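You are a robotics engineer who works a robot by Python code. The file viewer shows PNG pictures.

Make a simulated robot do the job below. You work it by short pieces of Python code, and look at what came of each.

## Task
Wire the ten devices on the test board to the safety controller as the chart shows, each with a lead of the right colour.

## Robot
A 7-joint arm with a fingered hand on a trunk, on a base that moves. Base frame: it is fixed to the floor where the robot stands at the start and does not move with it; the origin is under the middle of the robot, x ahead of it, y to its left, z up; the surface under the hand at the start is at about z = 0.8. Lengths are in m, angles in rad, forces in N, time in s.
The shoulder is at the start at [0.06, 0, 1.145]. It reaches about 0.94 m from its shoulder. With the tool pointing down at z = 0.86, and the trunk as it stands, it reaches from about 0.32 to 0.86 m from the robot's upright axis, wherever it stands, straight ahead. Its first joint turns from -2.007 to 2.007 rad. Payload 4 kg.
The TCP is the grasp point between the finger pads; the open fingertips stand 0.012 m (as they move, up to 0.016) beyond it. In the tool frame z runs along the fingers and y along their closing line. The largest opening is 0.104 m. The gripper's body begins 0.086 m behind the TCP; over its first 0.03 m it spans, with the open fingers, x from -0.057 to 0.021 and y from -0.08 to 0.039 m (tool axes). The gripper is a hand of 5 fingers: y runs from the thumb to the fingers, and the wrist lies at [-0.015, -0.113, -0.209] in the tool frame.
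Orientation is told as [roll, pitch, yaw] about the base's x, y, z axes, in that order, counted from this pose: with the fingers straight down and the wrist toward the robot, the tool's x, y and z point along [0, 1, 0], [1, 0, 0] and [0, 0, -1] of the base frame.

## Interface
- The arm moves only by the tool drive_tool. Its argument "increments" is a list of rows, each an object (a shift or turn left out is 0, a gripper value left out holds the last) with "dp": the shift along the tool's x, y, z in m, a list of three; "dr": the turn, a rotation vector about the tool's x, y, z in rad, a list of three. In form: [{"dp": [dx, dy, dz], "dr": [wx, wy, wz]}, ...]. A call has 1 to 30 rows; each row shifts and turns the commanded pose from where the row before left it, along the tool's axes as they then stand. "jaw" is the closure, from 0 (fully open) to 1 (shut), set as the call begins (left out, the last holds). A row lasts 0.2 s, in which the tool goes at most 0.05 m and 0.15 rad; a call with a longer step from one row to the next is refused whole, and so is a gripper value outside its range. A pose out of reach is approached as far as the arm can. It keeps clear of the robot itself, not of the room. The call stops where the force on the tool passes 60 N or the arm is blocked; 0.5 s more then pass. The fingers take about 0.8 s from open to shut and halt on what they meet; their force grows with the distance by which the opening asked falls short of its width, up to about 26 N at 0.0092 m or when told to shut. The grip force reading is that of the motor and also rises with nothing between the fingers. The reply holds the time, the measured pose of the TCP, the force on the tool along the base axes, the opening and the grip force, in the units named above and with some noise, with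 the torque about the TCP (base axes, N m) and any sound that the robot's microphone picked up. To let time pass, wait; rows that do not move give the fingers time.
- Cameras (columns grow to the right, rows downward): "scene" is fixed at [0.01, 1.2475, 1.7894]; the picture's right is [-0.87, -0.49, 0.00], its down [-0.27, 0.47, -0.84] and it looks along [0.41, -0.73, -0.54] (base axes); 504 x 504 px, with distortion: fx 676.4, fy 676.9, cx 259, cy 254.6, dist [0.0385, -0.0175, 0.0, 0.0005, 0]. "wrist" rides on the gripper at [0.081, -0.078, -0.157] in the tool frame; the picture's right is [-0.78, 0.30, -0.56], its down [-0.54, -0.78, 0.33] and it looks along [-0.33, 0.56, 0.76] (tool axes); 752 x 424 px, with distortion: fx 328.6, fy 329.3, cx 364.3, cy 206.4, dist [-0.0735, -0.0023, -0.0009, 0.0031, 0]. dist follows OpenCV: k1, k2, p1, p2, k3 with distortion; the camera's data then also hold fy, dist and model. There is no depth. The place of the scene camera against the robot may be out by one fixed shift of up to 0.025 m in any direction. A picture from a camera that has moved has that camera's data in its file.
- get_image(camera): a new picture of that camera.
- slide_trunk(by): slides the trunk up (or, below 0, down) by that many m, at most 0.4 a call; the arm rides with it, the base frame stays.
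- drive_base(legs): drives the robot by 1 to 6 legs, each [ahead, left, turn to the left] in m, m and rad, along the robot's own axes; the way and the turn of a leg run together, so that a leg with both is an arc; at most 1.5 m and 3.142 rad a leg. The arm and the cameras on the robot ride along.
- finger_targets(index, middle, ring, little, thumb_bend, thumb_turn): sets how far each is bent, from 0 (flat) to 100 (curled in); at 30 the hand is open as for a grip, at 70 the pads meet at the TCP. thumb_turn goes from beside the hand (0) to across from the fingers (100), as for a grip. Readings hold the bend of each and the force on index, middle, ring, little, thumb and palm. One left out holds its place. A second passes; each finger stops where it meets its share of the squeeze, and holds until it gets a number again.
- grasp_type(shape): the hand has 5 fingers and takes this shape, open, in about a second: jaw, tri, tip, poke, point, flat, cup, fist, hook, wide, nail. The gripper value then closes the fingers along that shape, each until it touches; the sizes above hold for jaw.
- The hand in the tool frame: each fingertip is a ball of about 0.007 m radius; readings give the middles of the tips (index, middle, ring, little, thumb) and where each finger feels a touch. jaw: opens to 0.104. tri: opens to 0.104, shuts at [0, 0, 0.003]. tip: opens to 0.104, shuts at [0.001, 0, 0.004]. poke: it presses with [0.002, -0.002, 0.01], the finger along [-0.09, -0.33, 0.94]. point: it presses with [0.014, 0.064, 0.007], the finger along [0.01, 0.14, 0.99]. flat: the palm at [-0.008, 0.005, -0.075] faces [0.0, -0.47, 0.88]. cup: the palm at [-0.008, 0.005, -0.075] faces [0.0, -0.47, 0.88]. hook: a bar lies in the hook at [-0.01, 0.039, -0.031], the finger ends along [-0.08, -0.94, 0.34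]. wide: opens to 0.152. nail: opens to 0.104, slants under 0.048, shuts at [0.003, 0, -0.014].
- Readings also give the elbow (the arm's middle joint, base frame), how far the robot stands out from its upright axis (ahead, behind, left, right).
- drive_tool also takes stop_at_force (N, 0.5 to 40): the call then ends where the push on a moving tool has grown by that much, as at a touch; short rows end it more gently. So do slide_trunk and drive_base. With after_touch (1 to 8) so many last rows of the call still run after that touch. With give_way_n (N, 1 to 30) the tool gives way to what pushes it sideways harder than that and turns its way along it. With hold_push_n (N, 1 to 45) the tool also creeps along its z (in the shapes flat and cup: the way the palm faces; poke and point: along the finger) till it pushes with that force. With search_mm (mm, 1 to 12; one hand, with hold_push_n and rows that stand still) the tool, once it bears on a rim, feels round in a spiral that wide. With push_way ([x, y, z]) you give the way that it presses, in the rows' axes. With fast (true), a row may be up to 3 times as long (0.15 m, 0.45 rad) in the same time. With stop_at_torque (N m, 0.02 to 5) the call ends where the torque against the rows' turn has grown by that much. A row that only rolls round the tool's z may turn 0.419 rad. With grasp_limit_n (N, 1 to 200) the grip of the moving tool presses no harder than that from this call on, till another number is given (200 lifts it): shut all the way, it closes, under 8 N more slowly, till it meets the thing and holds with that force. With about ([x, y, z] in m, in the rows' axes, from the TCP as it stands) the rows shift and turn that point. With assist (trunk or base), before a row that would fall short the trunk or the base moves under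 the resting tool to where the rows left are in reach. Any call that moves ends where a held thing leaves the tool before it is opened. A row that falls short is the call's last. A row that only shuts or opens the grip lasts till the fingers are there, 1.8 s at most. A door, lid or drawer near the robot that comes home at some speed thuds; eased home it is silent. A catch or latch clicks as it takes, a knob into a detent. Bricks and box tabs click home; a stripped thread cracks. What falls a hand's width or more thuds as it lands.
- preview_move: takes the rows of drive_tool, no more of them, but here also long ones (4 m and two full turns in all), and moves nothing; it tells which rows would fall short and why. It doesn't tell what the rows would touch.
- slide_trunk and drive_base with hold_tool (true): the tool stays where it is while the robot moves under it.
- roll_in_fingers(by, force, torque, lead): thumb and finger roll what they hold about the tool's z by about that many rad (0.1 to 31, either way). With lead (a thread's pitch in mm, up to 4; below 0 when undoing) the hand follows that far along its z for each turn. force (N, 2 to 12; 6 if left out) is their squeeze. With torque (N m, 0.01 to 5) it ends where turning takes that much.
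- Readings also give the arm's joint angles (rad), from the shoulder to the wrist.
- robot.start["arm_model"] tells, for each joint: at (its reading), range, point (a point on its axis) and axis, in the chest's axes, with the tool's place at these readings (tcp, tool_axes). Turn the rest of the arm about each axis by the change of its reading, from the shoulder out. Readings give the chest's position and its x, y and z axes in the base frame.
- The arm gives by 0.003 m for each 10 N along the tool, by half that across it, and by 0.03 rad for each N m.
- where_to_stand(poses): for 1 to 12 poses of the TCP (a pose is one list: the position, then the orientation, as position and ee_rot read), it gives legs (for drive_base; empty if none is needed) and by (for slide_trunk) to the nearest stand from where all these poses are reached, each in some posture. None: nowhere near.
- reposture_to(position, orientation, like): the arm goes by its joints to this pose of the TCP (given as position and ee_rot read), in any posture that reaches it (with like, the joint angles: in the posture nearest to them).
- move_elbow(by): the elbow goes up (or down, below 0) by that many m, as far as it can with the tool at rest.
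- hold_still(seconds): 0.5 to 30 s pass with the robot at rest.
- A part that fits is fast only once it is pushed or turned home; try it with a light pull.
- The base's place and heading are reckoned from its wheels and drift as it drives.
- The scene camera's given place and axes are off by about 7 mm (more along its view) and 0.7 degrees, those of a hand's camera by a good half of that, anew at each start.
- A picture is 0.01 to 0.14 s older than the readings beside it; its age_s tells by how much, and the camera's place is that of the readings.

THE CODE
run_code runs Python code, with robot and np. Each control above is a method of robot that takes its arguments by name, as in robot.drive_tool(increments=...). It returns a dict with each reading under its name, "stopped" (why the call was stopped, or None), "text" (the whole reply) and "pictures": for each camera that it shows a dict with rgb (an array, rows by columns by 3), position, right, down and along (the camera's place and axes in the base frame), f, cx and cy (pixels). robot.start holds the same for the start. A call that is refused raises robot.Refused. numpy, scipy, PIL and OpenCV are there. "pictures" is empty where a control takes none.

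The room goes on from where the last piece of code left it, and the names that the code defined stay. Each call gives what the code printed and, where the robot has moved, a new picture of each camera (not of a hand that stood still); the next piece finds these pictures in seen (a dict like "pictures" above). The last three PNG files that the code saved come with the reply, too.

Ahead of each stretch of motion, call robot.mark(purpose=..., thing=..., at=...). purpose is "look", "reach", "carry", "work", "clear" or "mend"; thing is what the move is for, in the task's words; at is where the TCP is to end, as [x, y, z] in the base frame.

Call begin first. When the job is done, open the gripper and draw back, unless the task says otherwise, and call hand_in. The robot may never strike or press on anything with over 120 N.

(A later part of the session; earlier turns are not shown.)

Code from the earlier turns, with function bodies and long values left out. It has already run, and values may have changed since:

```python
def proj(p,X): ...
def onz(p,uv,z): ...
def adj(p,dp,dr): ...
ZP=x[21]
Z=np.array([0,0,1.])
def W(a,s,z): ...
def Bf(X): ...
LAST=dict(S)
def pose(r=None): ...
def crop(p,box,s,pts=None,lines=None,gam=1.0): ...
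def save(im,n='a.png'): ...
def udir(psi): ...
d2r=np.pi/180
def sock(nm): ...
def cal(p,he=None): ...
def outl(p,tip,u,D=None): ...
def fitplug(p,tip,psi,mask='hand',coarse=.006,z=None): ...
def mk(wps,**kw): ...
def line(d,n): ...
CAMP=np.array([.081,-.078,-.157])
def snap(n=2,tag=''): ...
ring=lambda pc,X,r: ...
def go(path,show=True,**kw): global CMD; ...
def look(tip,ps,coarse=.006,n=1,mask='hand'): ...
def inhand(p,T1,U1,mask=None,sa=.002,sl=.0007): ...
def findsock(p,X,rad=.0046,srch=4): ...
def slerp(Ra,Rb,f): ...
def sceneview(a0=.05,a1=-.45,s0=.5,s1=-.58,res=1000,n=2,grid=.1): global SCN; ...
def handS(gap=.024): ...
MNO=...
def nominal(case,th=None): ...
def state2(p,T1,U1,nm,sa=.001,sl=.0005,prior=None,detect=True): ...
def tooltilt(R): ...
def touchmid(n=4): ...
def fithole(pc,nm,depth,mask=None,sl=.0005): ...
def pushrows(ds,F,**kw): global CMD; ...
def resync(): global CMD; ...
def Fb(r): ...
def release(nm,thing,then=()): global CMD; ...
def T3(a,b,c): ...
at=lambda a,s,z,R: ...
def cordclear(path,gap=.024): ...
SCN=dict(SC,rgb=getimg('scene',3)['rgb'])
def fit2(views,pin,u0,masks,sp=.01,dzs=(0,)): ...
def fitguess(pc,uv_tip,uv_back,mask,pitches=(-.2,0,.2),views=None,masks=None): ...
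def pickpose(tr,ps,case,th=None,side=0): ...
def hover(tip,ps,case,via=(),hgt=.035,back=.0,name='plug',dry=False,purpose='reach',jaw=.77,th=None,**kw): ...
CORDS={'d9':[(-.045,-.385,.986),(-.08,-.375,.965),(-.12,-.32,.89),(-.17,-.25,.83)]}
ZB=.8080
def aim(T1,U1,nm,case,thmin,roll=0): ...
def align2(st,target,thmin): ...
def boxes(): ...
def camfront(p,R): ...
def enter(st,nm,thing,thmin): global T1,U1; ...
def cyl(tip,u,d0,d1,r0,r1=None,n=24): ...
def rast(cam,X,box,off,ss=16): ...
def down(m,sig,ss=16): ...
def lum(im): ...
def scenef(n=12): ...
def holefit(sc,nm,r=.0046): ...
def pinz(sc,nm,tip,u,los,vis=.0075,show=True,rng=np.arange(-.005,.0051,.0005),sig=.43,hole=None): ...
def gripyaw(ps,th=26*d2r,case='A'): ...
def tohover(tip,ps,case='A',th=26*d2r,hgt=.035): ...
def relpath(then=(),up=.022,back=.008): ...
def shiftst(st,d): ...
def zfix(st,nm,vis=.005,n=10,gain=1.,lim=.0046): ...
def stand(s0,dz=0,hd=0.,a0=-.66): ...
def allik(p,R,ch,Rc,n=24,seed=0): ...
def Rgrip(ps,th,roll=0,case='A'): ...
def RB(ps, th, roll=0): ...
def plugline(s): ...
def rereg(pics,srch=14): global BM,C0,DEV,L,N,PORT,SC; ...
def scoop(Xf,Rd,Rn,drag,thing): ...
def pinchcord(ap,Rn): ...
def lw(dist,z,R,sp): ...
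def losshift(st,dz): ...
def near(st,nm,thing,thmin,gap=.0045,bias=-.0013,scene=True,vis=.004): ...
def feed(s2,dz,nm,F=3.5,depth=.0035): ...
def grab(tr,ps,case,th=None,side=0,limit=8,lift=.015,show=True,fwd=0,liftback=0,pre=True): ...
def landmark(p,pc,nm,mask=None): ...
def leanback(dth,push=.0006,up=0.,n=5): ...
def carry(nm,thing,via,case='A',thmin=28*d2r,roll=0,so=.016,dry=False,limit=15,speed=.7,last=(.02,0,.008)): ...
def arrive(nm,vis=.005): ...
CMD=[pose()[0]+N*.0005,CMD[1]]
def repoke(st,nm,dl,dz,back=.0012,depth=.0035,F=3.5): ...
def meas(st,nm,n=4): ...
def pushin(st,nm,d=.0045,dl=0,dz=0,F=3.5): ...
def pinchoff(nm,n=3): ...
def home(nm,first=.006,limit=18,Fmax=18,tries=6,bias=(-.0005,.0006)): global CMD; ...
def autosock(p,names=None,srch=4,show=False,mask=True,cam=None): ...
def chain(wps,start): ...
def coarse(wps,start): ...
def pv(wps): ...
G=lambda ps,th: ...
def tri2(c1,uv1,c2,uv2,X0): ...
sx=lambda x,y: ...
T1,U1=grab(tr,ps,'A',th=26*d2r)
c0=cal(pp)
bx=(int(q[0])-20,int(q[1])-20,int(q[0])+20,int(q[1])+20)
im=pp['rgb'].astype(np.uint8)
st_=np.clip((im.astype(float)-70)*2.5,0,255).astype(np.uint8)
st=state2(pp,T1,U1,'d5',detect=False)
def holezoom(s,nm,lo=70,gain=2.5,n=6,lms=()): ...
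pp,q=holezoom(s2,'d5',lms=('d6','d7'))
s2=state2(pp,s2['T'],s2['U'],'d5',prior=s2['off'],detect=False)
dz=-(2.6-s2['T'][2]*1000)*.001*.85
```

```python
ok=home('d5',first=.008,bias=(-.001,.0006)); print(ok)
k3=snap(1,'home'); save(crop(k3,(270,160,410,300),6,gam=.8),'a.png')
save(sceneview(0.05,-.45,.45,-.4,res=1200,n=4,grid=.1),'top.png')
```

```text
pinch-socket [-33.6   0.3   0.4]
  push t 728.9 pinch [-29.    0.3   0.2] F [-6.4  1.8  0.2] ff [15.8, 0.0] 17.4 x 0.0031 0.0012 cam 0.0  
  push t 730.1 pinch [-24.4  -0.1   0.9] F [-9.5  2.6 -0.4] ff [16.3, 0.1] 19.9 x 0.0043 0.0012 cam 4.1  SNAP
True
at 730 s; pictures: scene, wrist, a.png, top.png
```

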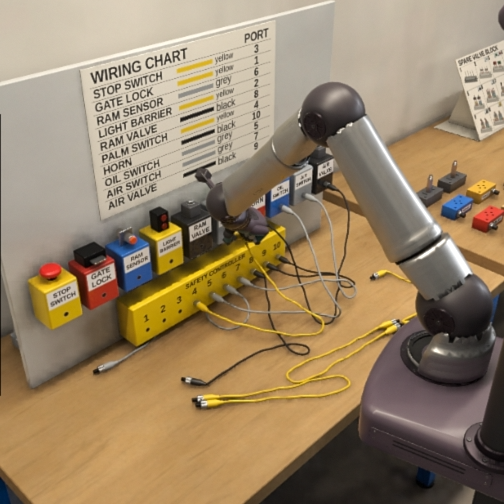

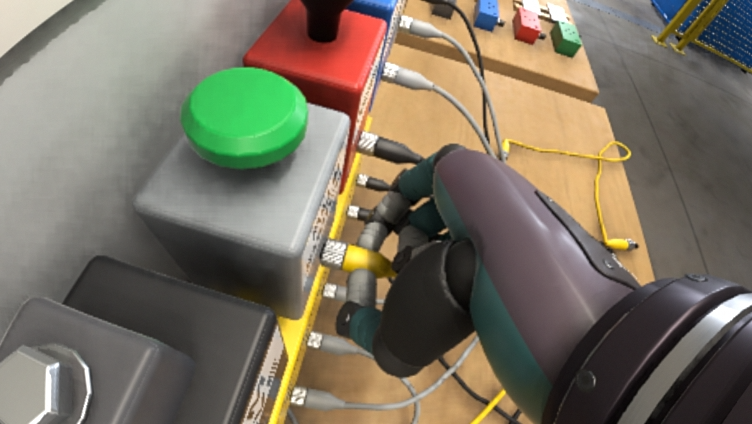

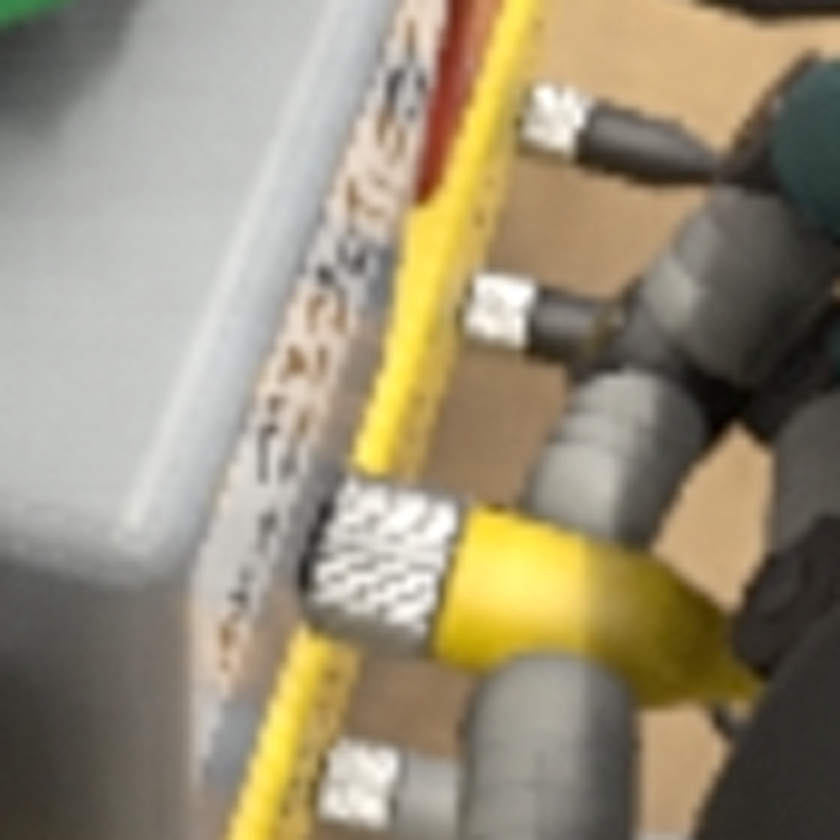

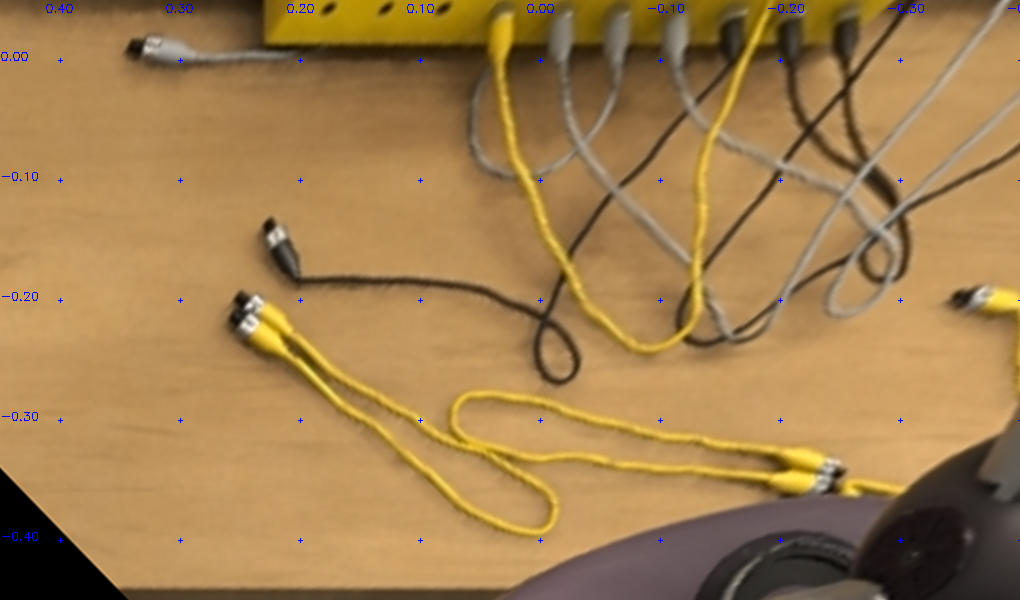

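```python
tipg,psg,rms=fitplug(SCN,W(-.137,.227,ZP),28*d2r,mask=None,coarse=.006); print(Bf(tipg),psg/d2r,rms)
pg,Rg=pickpose(tipg,psg,'A',26*d2r)
CORDS['d5']=[(-0.045,-0.043,0.986),(-0.09,-0.035,0.945),(-0.17,-0.04,0.875),(-0.24,-0.05,0.82)]
CORDS['p4']=[(-0.045,0.069,0.845),(-0.1,0.05,0.835),(-0.19,0.0,0.815),(-0.24,-0.05,0.82)]
r=release('d5','yellow lead plug in PALM SWITCH',then=[(W(-.075,-.03,1.012),CMD[1],.6)])
kk=snap(2,'after'); save(crop(kk,(180,120,400,300),4,gam=.8),'b.png')
hover(tipg,psg,'A',via=[(W(-.13,.07,1.0),slerp(CMD[1],Rg,.3),.9),(W(-.16,.19,.89),slerp(CMD[1],Rg,.9),.9)],th=26*d2r,jaw=.80,back=-.004,name='black lead, second plug'); print(LAST['joint angles'])
p,pc,tip,ps,tr=look(tipg,psg,coarse=.003,mask=MNO); print(Bf(tr))
save(crop(pc,(260,160,460,424),3,None,outl(pc,tip,udir(ps)),.8),'a.png')
```

```text
[-0.1382  0.2307  0.8076] 27.663580603850868 5.930480797463152
  unloaded F [-0.2  1.8  0.1]
t 733.9 B [ -75.4  -27.9 1010.7] F [-0.6  0.6  0.5] gap 0.0256 ff [0.0, 0.1, 0.1, 0.0, 0.0]  
rows 12 near(d,row,sphere/52): {} ik 0.0 q [-0.32  0.95  0.08  1.95  1.43 -0.77  0.31]
   cords {}
t 736.7 B [-162.3  216.2  829.7] F [ 0.7 -0.4  0.3] gap 0.0205 ff [0.1, 0.0, 0.0, 0.1, 0.1]  
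[-0.408, 0.937, -0.03, 1.957, 1.48, -0.686, 0.321]
pnp 3 shift [ 0.86 -0.87  0.68] turn [ 0.2 -1.2 -0.8] rms px 0.03
plug [-0.1383  0.2305  0.8076] 28.5 7.4
[-0.1393  0.2313  0.8068]
at 737 s; pictures: scene, wrist, b.png, a.png
```

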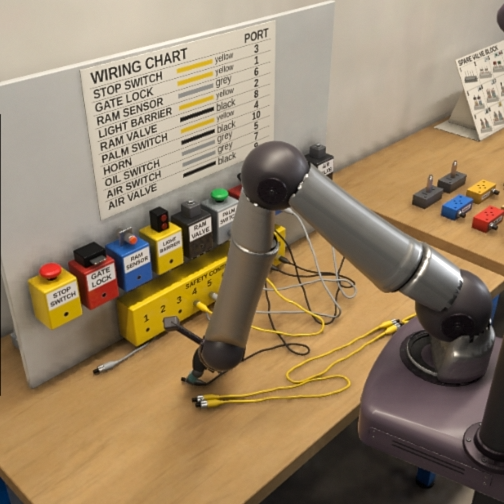

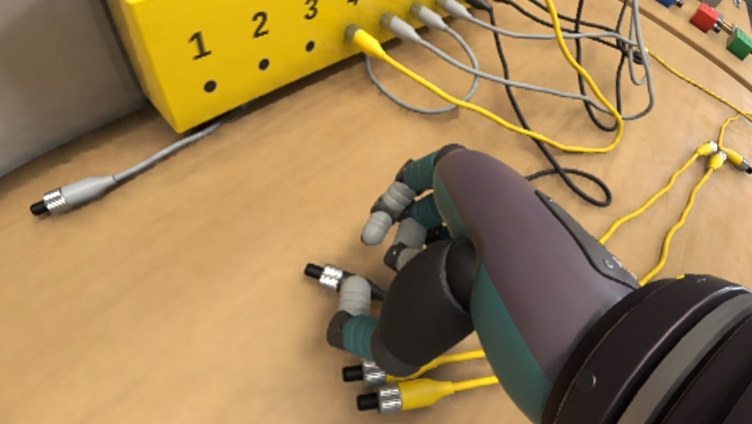

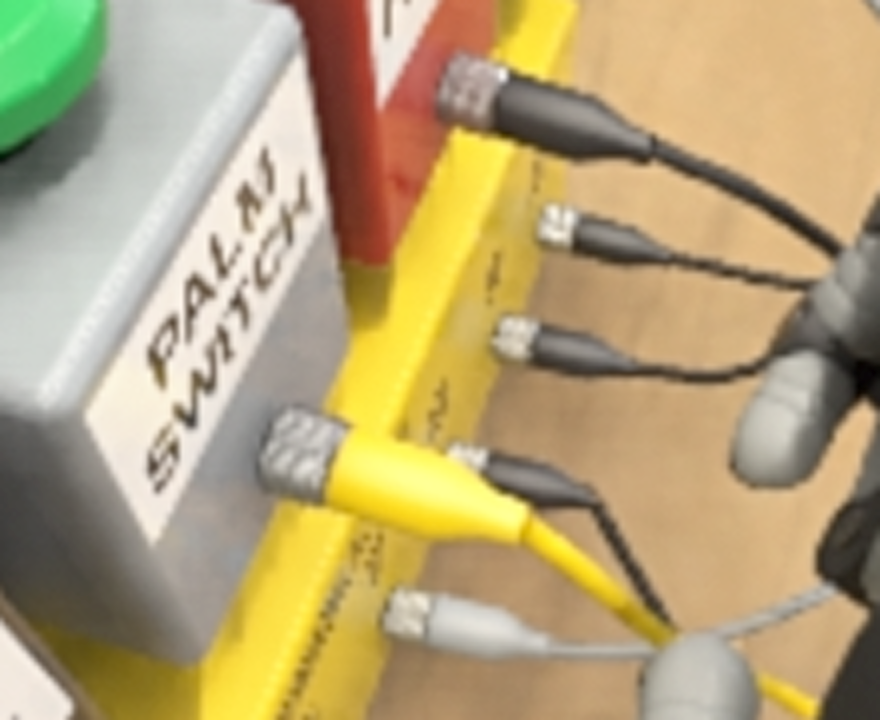

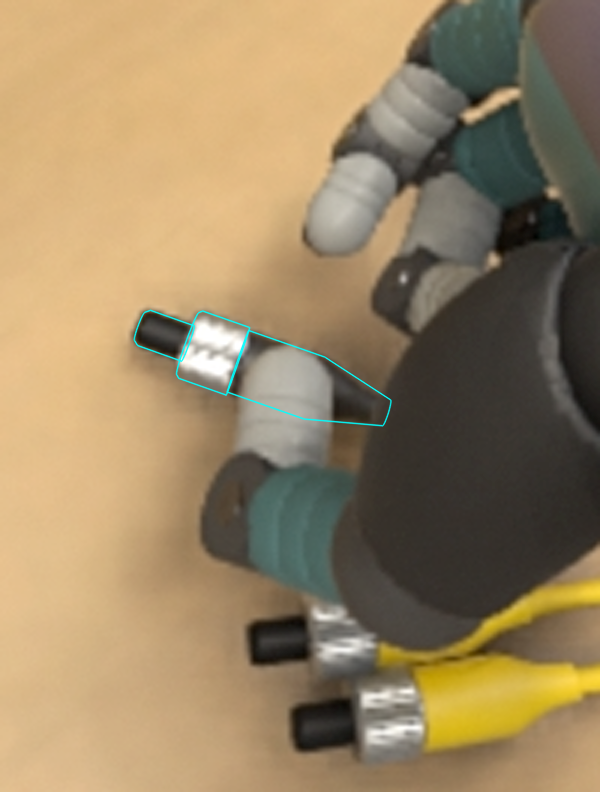

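```python
ya=onz(pc,[343,374.5],ZP); yb=onz(pc,[358,402],ZP); print(Bf(ya),Bf(yb))
ta,pa_,rms=fitplug(pc,ya,50*d2r,mask=MNO,coarse=0); print(Bf(ta),pa_/d2r,rms)
tb,pb_,rms=fitplug(pc,yb,50*d2r,mask=MNO,coarse=0); print(Bf(tb),pb_/d2r,rms)
trf=tr+udir(ps)*.004
pg,Rg=pickpose(trf,ps,'A',26*d2r,-.001); pg[2]=.7945
H=handS(.0205); X=H[:,:3]@Rg.T+pg
for i in range(7):
    ds=[np.linalg.norm(X[i]-(ta+(tr-tip)-udir(pa_)*l))-H[i,3]-(.0035 if l<.0108 else .0073) for l in np.arange(0,.036,.002)]
    print(i,Bf(X[i]).round(3),round(min(ds)*1000,1))
```

```text
[-0.1993  0.2556  0.8076] [-0.2149  0.2592  0.8076]
[-0.1994  0.2555  0.8076] 53.647585670519 7.01288595156315
[-0.2153  0.2594  0.8076] 54.049191345382525 8.528599000872033
0 [-0.175  0.229  0.808] 22.3
1 [-0.18   0.236  0.812] 14.1
2 [-0.186  0.242  0.816] 7.3
3 [-0.192  0.249  0.82 ] 3.3
4 [-0.199  0.241  0.84 ] 15.7
5 [-0.206  0.231  0.86 ] 32.0
6 [-0.212  0.221  0.88 ] 48.6
at 737 s; pictures: none, as the robot has not moved
```

```python
T1,U1=grab(trf,ps,'A',th=26*d2r,side=-.001)
if T1 is not None:
    Tn,Un=nominal('A',26*d2r); T1,U1=inhand(snap(2,'lift'),Tn-Un*.004,Un,sa=.003); print(T1*1000)
    via=[(-.17,.195,.90,.25),(-.15,.13,1.02,.7),(-.11,.06,1.02,1.)]
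    path=carry('d4','black lead plug to RAM VALVE',via=via,thmin=26*d2r,roll=0,last=(.02,0,.01),dry=True)
```

```text
t 739.7 B [-162.7  215.6  794.5] F [ 0.3 -0.3  0.4] gap 0.0205 ff [0.0, 0.1, 0.0, 0.1, 0.0]  STOP stopped in row 4: the force on the tool changed by as much as was aske
   off by [-2.7 -0.4  2.7] mm 0.01 rad q [-0.412, 1.04, -0.035, 1.913, 1.398, -0.684, 0.414]
   before [-2.5  0.4  5. ] ball heights [808.7 809. ] err [-0.2 -0.8  1.2]
t 741.2 B [-162.1  215.3  794.3] F [ 0.2 -0.1  0.2] gap 0.0097 ff [7.2, 0.0, 0.1, 0.1, 7.5]  touch [(0, [3.3, 5.5, -14.4]), (4, [2.5, -7.5, -14.9])] 
      tips [  4.4  11.4 -13.7   2.5 -13.8 -15. ]
t 742.2 B [-162.6  216.   807.5] F [0.4 0.3 0.1] gap 0.0083 ff [9.8, 0.0, 0.0, 0.0, 9.7]  touch [(0, [3.5, 7.4, -13.1]), (4, [2.8, -7.7, -14.3])] 
      tips [  4.8  10.7 -12.7   2.5 -13.7 -16.1]
in hand: pin [ -0.2  -0.6 -15.8] yaw -5.3 tilt 24.0 rms 6.5
in hand: pin [ -0.2  -0.6 -15.7] yaw -5.5 tilt 23.6 rms 6.4
[31.7485 -3.9385 -1.7859]
rows 19 near(d,row,sphere/52): {'dev': (0.013, 19, 0), 'table': (0.013, 0, 7)} ik 0.0 q [ 0.12  0.8   0.14  1.53  2.04 -1.   -0.37]
   cords {}
preview: every row is in reach
fingertips at the last pose, as now bent (base frame): [[0.693, 0.208, 0.985], [0.666, 0.232, 1.02], [0.651, 0.24, 1.019], [0.639, 0.244, 1.018], [0.697, 0.232, 0.987]]
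at 742 s; pictures: scene, wrist, g.png
```

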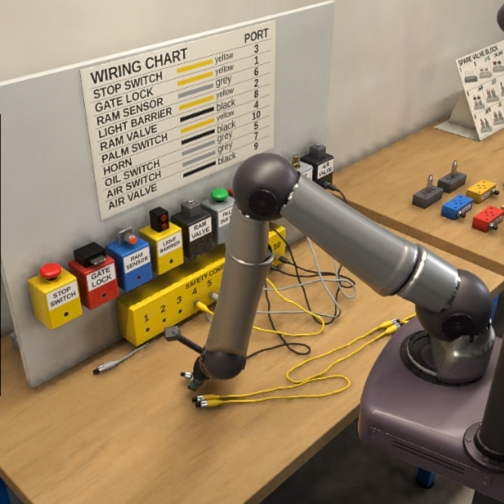

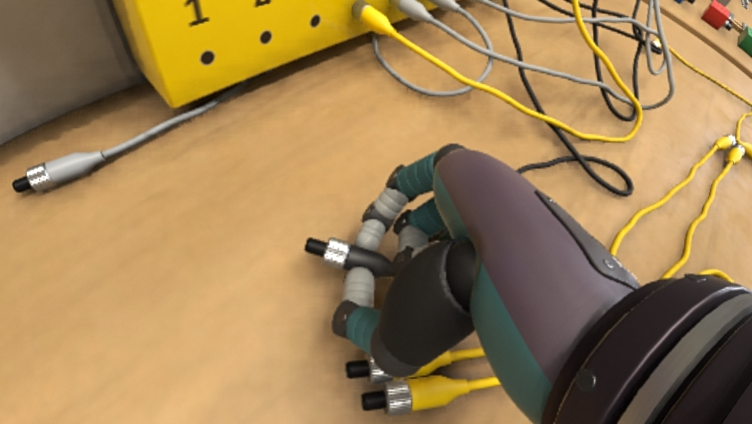

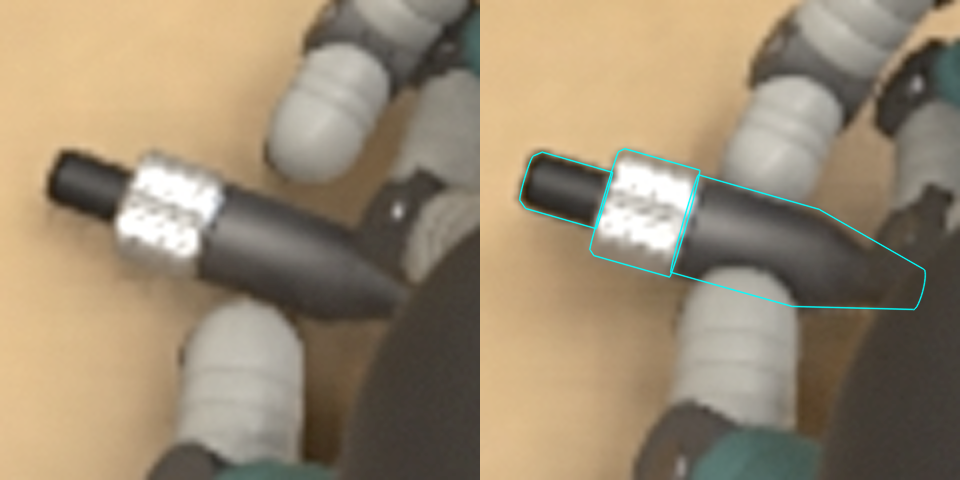

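```python
def truetilt(T,U,Tz):
    """move the fitted tip along the wrist camera's line of sight to tool height Tz, pivoting at the pinch"""
    los=T-CAMP; Tn=T+los*(Tz-T[2])/los[2]; P=T-U*((T-np.array([.003,-.001,-.0137]))@U); Un=(Tn-P)/np.linalg.norm(Tn-P); return Tn,Un
T1,U1=truetilt(T1,U1,.0003); print(T1*1000,U1)
r=carry('d4','black lead plug to RAM VALVE',via=via,thmin=27.5*d2r,roll=0,last=(.02,0,.01))
st,s1=arrive('d4'); print(st['T']*1000)
pp,q=holezoom(st,'d4',lo=20,gain=2.2,lms=('d5','d6'))
```

```text
[31.0867 -2.9432  0.3   ] [ 0.885  -0.0632  0.4613]
rows 19 near(d,row,sphere/52): {'dev': (0.013, 19, 0), 'table': (0.013, 0, 7)} ik 0.0 q [ 0.11  0.78  0.12  1.56  2.   -0.95 -0.34]
   cords {}
t 746.3 B [-43.5  38.9 973.2] F [ 0.1 -0.2 -0.2] gap 0.0079 ff [13.6, 0.0, 0.0, 0.1, 13.5]  touch [(0, [2.8, 6.4, -14.3]), (4, [2.4, -8.5, -15.1])] 
      tips [  3.2  10.2 -13.1   2.5 -13.7 -16.1]
in hand: pin [ -0.7  -1.2 -15.9] yaw -3.8 tilt 23.3 rms 7.6 | tip-socket [-15.7  -0.1   4. ] dir [0.997 0.011 0.08 ] [] cam off [0. 0. 0.]
scene: shift -3.6 tip-socket [-15.1  -1.8   0.4] rms [7.6 7.6 7.6 7.6]
[31.4018 -3.4931 -2.1134]
q [280.0462 238.8363]
d5 (array([-0.0018, -0.0005, -0.037 ]), np.float64(12.289949709666859))
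d6 (array([-0.001 , -0.0024, -0.0839]), np.float64(8.398058297987227))
at 746 s; pictures: scene, wrist, a.png, h.png
```

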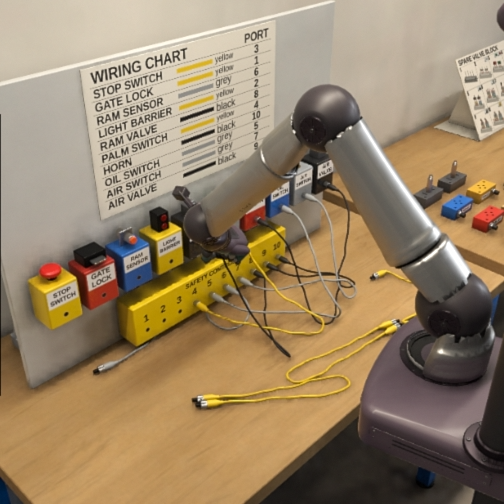

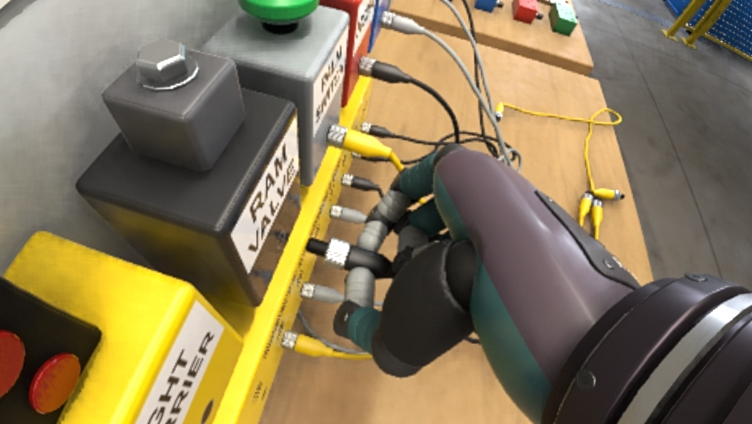

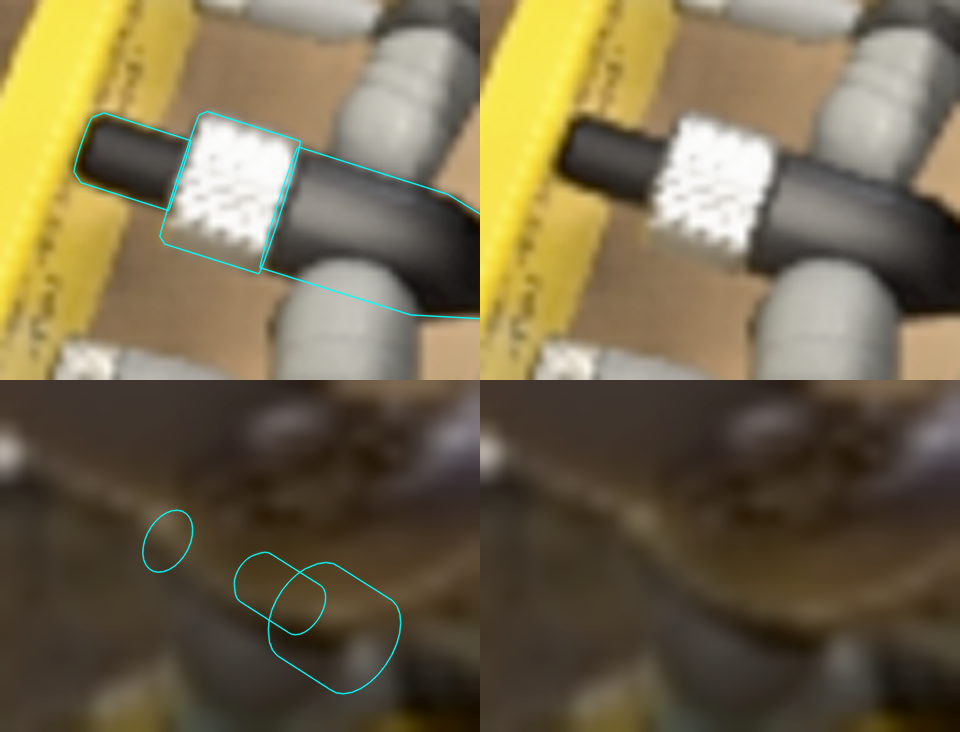

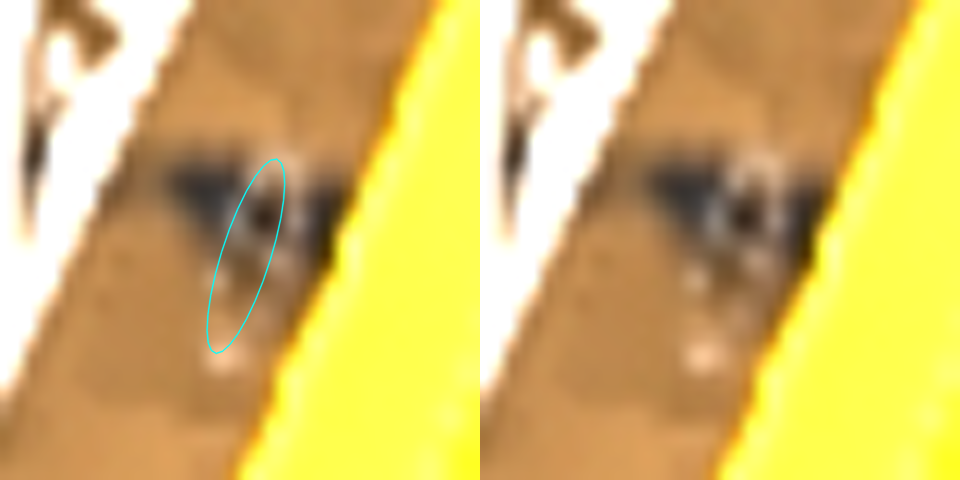

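```python
pp['obs']={'d4':q+np.array([.75,.3])}
st=state2(pp,T1,U1,'d4',detect=False); print(st['T']*1000)
dz=-(0.2-st['T'][2]*1000)*.001*.95
s2,s3=near(losshift(st,dz),'d4','black lead plug into RAM VALVE',27.5*d2r,bias=dz); print(s2['T']*1000)
pp,q=holezoom(s2,'d4',lo=20,gain=2.2,lms=('d5','d6'))
```

```text
in hand: pin [ -0.7  -1.2 -15.9] yaw -3.7 tilt 23.4 rms 7.8 | tip-socket [-15.3  -0.2   4. ] dir [0.997 0.009 0.077] ['d4'] cam off [0.4 0.  0.1]
[31.345  -3.4414 -2.0266]
in hand: pin [ -1.  -1. -16.] yaw -3.8 tilt 23.8 rms 8.3 | tip-socket [-5.6  0.9  0.4] dir [0.998 0.026 0.062] [] cam off [0.4 0.  0.1]
biased [-5.3 -0.  -1.7] [ 1.    -0.001  0.002]
scene: shift 3.7 tip-socket [-5.9  1.7  2. ] rms [7.2 7.2 7.2 7.2]
[30.932  -3.3661 -1.9215]
q [298.625  239.5194]
d5 (array([-0.0013,  0.0005, -0.0224]), np.float64(12.042021488457511))
d6 (array([-0.0005, -0.0006, -0.0681]), np.float64(7.859785417126031))
at 748 s; pictures: scene, wrist, a.png, h.png
```

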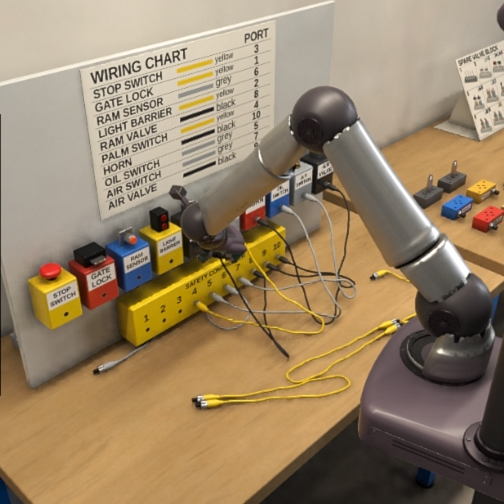

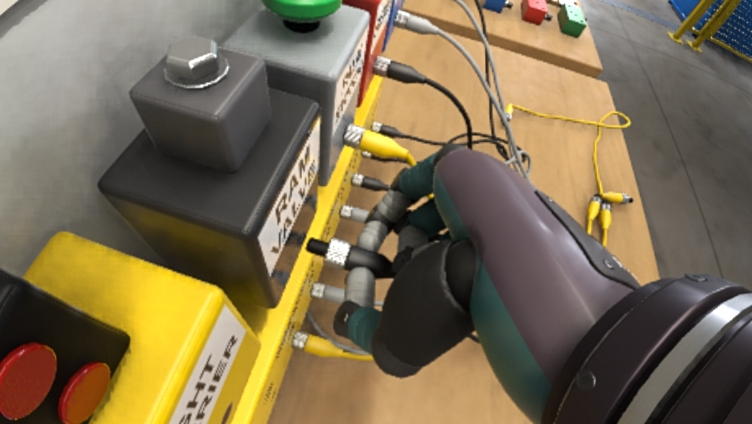

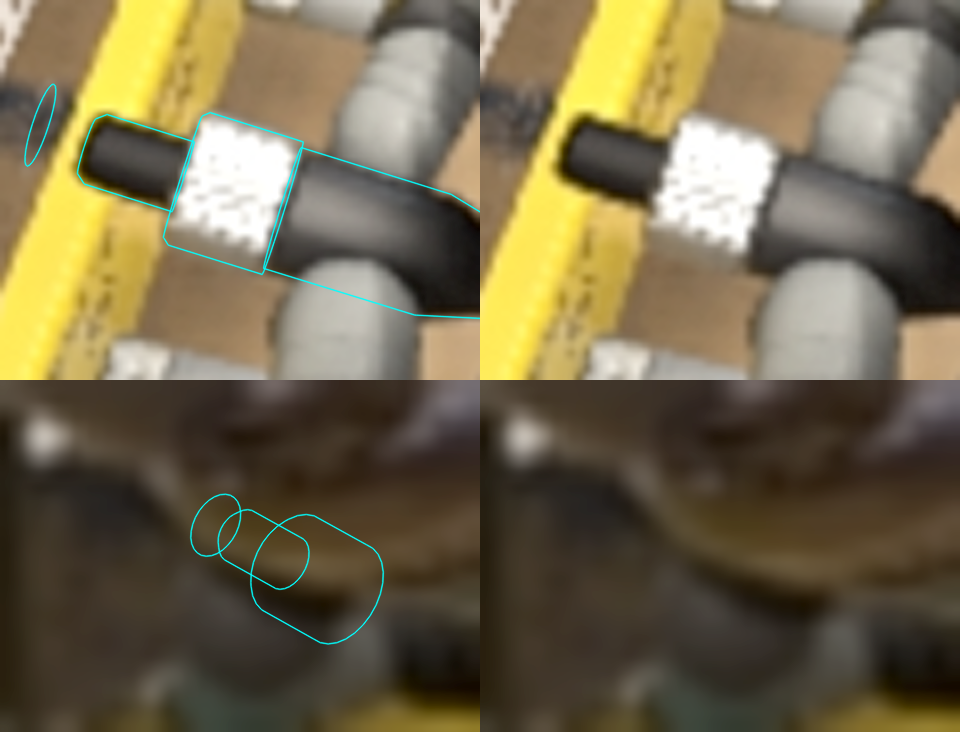

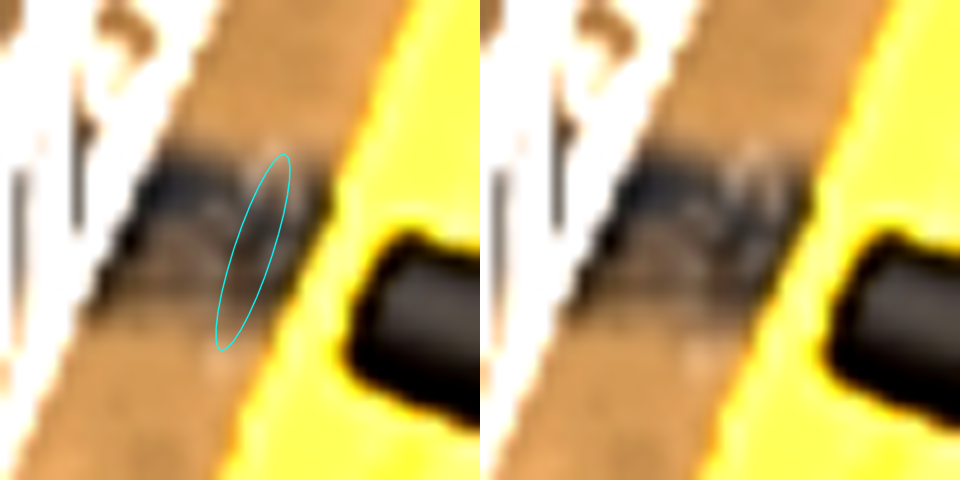

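```python
pp['obs']={'d4':q+np.array([-.5,.8])}
s2=state2(pp,s2['T'],s2['U'],'d4',prior=s2['off'],detect=False); print(s2['T']*1000)
dz=-(0.2-s2['T'][2]*1000)*.001*.95; print(dz)
r,v=feed(s2,dz,'d4')
```

```text
in hand: pin [ -1.1  -0.9 -15.8] yaw -3.8 tilt 23.8 rms 8.2 | tip-socket [-5.8  0.4  0.3] dir [0.998 0.026 0.062] ['d4'] cam off [ 0.3 -0.3  0.2]
[30.811  -3.2503 -1.7004]
-0.0018053330506824024
tip-socket [-5.5 -0.4 -1.5]
t 749.3 B [-25.3  40.7 971.6] F [-3.2 -0.5 -0.4] gap 0.0084 ff [15.0, 0.1, 0.0, 0.0, 14.9]  touch [(0, [3.2, 6.6, -14.6]), (4, [2.3, -7.7, -15.9])] 
rigid [ 2.4 -0.9  0.4]
depth 1.7  side -0.1  yaw 2.9 pitch 2.4 rms 7.7
at 749 s; pictures: scene, wrist, a.png
```

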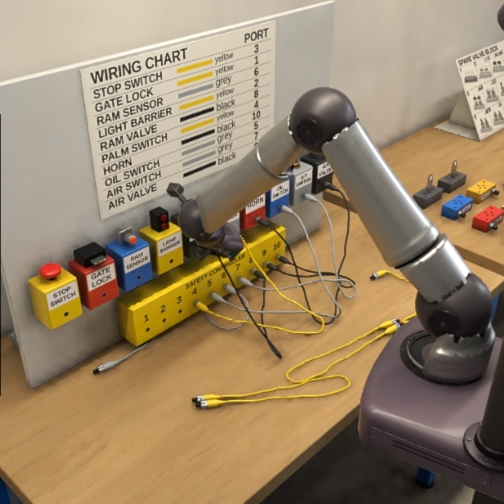

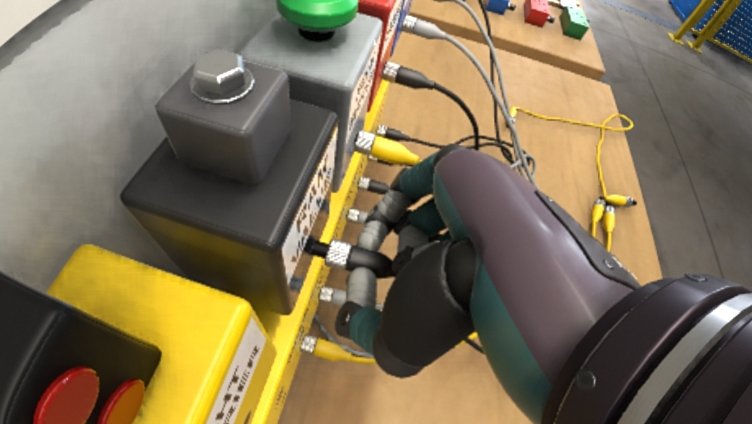

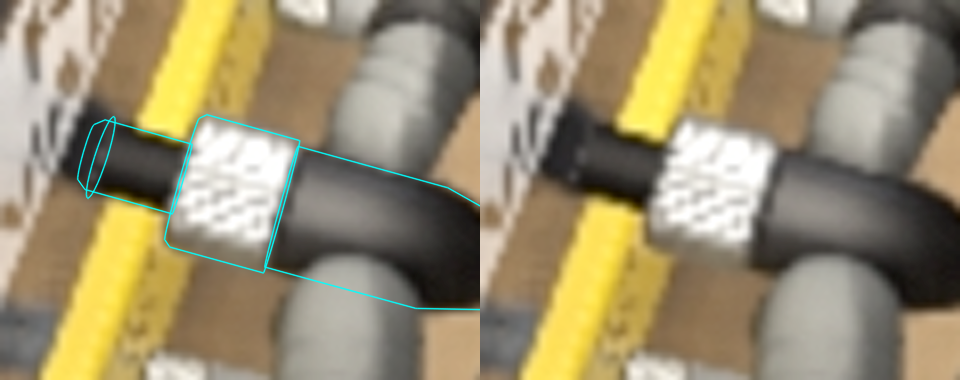

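```python
ok=home('d4',first=.008,bias=(-.0005,.0006)); print(ok)
k3=snap(1,'home'); save(crop(k3,(270,160,410,300),6,gam=.8),'a.png')
save(sceneview(0.05,-.46,.45,-.55,res=1050,n=4,grid=.1),'top.png')
```

```text
pinch-socket [-29.9   0.2   0.3]
  push t 751.0 pinch [-26.7  -2.7   0.8] F [-11.   -0.3  -0.5] ff [17.2, 0.0] 17.6 x 0.0032 -0.0007 cam -2.3  
  push t 752.2 pinch [-24.4  -1.    1.2] F [-16.3  -2.    0.4] ff [19.1, 0.1] 19.0 x 0.0029 -0.0014 cam 1.1  
  push t 753.1 pinch [-19.8   0.5   0.3] F [-12.   -1.5   0.5] ff [18.3, 0.0] 17.9 x 0.003 -0.0001 cam 3.2  SNAP
True
at 753 s; pictures: scene, wrist, a.png, top.png
```

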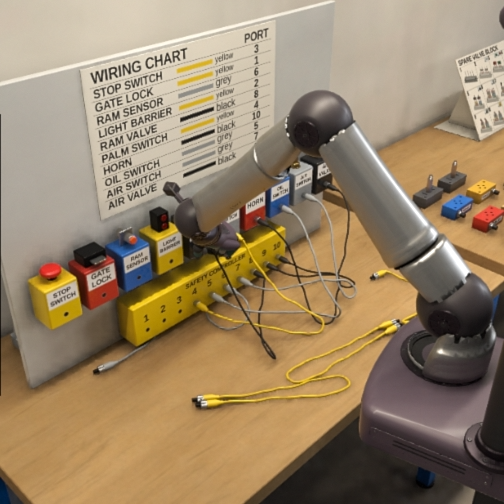

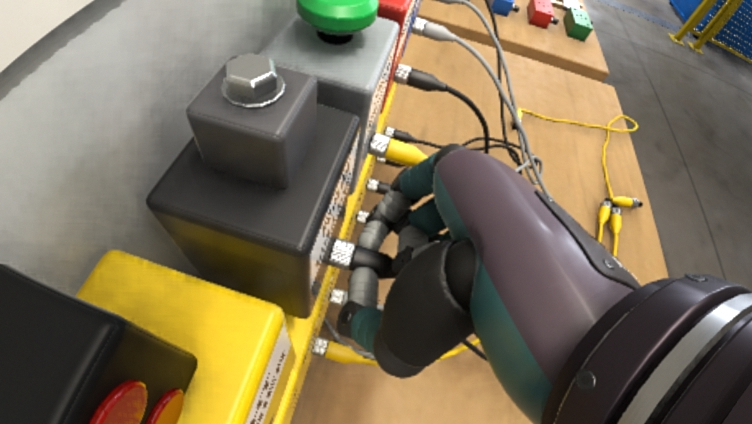

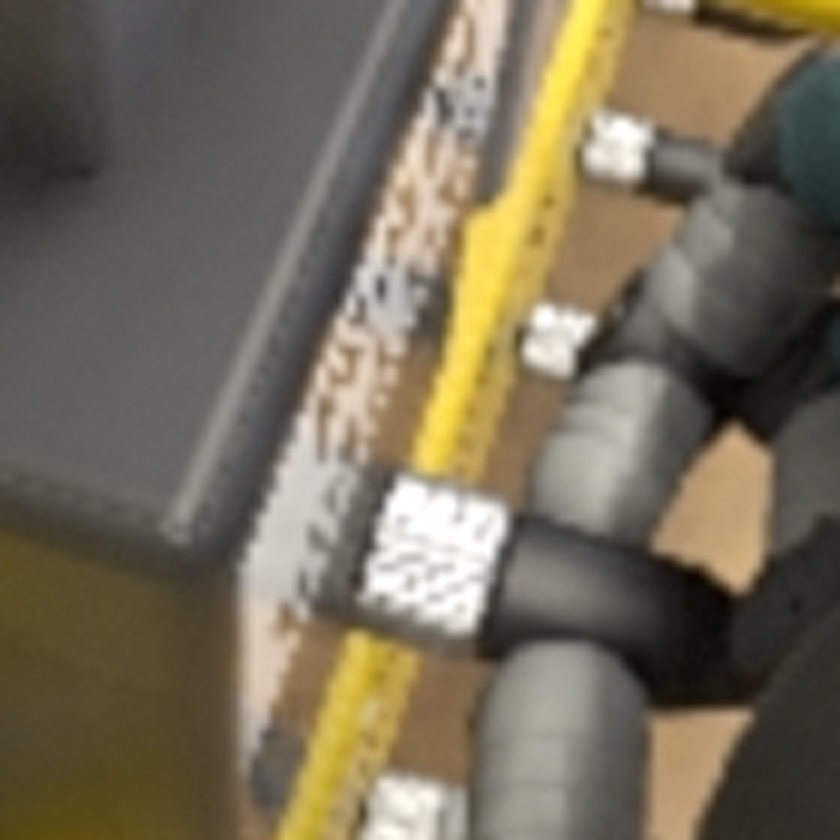

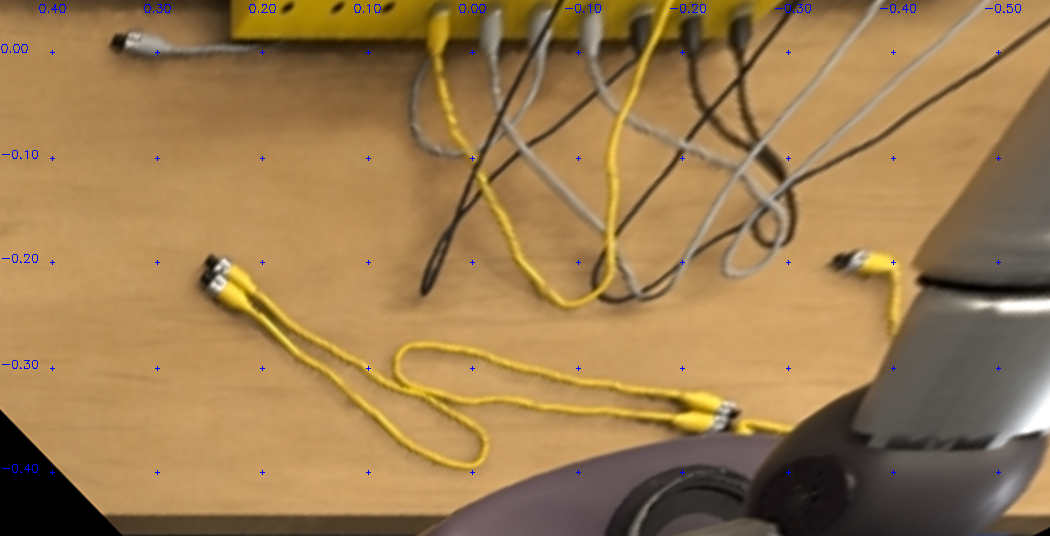

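```python
CORDS['d4']=[(-0.045,0.043,0.986),(-0.09,0.045,0.95),(-0.16,0.047,0.875),(-0.22,0.05,0.81)]
tipg,psg=tb.copy(),pb_
pg,Rg=pickpose(tipg,psg,'A',28*d2r)
r=release('d4','black lead plug in RAM VALVE',then=[(W(-.075,.06,1.012),CMD[1],.6)])
kk=snap(2,'after'); save(crop(kk,(180,120,400,300),4,gam=.8),'b.png')
lft=np.cross(Z,udir(psg))
hover(tipg+lft*.011,psg,'A',via=[(W(-.15,.15,1.0),slerp(CMD[1],Rg,.35),.9),(W(-.24,.22,.89),slerp(CMD[1],Rg,.95),.9)],th=28*d2r,jaw=.77,back=.015,hgt=.04,name='yellow lead plug'); print(LAST['joint angles'])
p,pc,tip,ps,tr=look(tipg,psg,coarse=0,mask=MNO); print(Bf(tr))
save(crop(pc,(240,140,460,330),4,None,outl(pc,tip,udir(ps)),.8),'a.png')
save(sceneview(-.15,-.35,.32,.08,res=3500,n=6,grid=.02),'top.png')
```

```text
unloaded F [-5.  -1.6  0.7]
t 757.6 B [ -76.1   61.7 1011.9] F [0.6 0.2 0.7] gap 0.0253 ff [0.0, 0.0, 0.0, 0.0, 0.1]  
rows 13 near(d,row,sphere/52): {} ik 0.0 q [-0.33  0.91  0.09  2.3   0.72 -0.89  0.71]
   cords {}
t 760.7 B [-249.5  227.9  833.9] F [-0.4 -0.   0.1] gap 0.0242 ff [0.0, 0.0, 0.0, 0.0, 0.0]  
[-0.291, 0.913, 0.12, 2.307, 0.709, -0.909, 0.695]
pnp 3 shift [ 0.49 -0.65  0.43] turn [-1.4 -0.5 -0.1] rms px 0.02
plug [-0.2145  0.2589  0.8076] 52.7 12.6
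[-0.2152  0.2598  0.807 ]
at 761 s; pictures: scene, wrist, b.png, a.png, top.png
```

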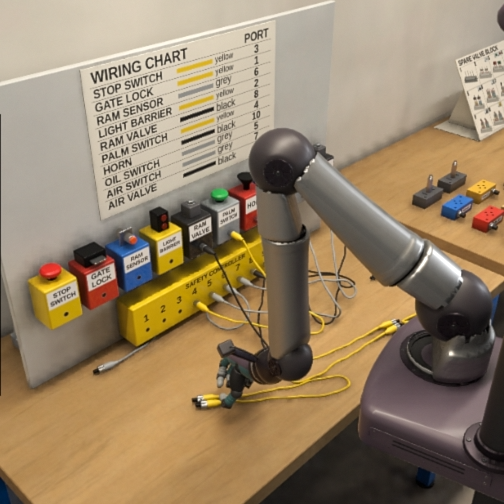

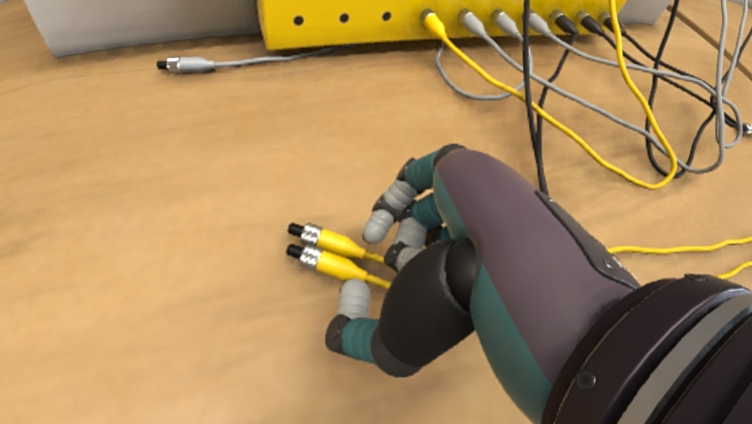

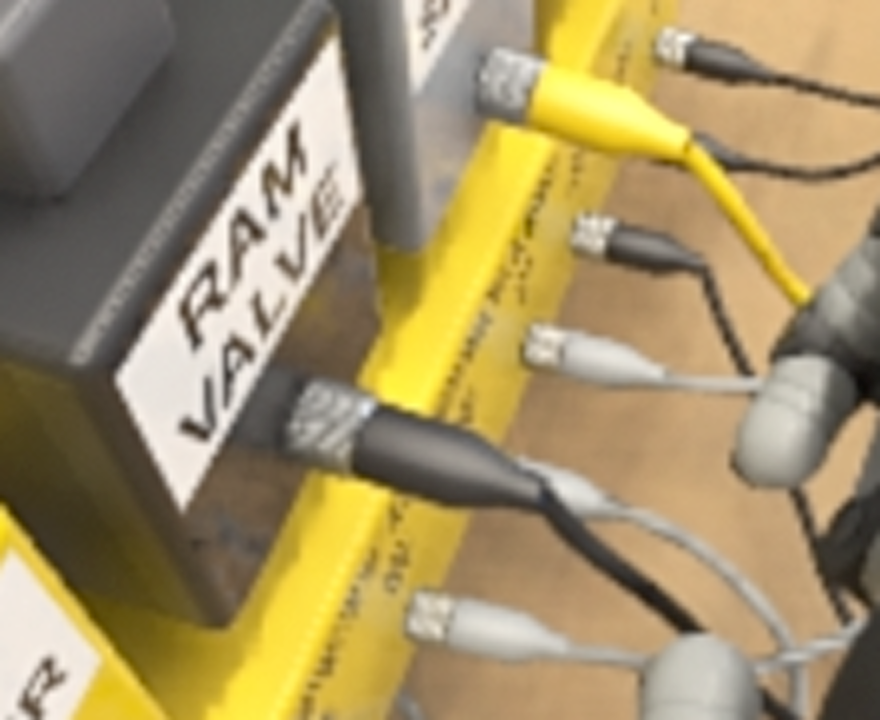

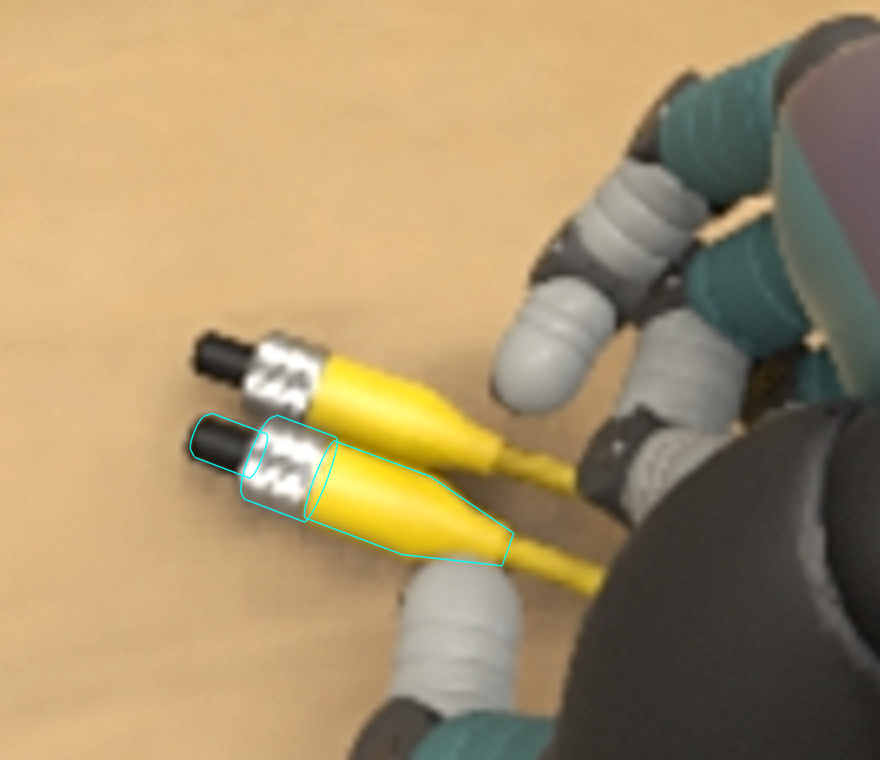

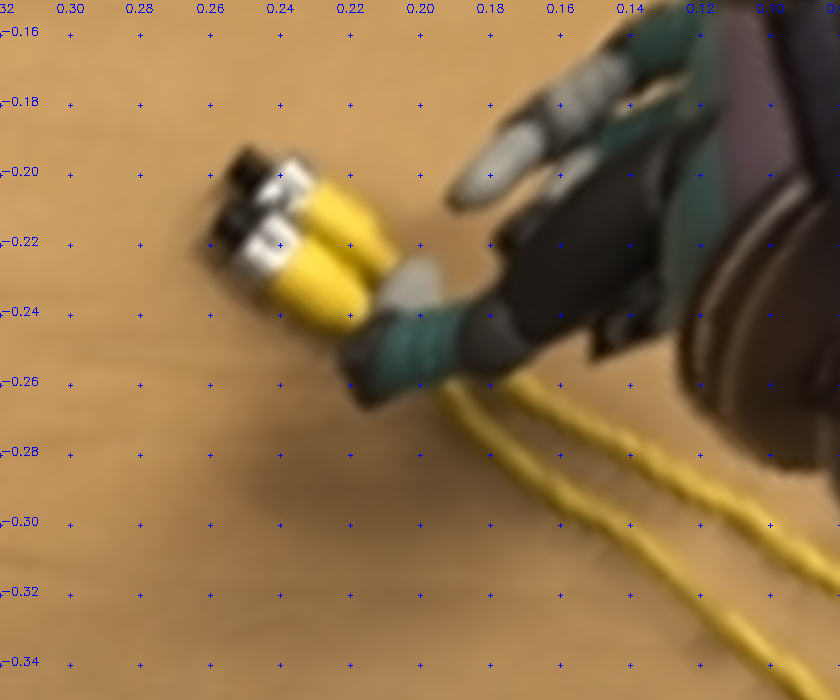

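```python
def plough(tr,ps,th,back,gap0,gap1=.017,dz=.0018):
    """index comes down gap0 right of the plug's axis, back behind the grip, and slides up to the grip"""
    pg,Rg=pickpose(tr,ps,'A',th,0); pg=pg+Z*(ZB-ZP); u=udir(ps); l=np.cross(Z,u)
    ib=pg+Rg@np.array(LAST['fingertips'][0]); y0=-(ib-tr)@l; print('index right of axis at the grip',round(y0*1000,1))
    off=CMD[0]-pose()[0]; off=off*(np.linalg.norm(off)>.002)
    p0=pg-u*back+l*(y0-gap0)+off; p1=pg+l*(y0-gap1)+off
    r=go(mk([(p0+Z*.018,Rg,.4),(p0+Z*.006,Rg,.25)]),show=False)
    r=go(line(-Z*(.006-dz),3),stop_at_force=2.5); ka=snap(1,'between')
    if r['stopped']: print('stopped on the way down'); return ka,None
    r=go(mk([(p0+(p1-p0)*.45-l*(gap1-gap0)*.25+Z*dz,Rg,.12),(p1+Z*dz,Rg,.12)])); kb=snap(2,'ploughed'); return ka,kb
ka,kb=plough(tr,ps,28*d2r,.028,.0078)
save(np.concatenate([crop(k_,(260,180,420,320),3,gam=.8) for k_ in (ka,kb) if k_ is not None],1),'a.png')
```

```text
index right of axis at the grip 20.3
t 763.6 B [-259.9  218.5  797.7] F [-1.2  0.2  1.6] gap 0.0243 ff [0.0, 0.1, 0.0, 0.1, 0.0]  STOP stopped in row 3: the force on the tool changed by as much as was aske
stopped on the way down
at 764 s; pictures: scene, wrist, a.png
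```

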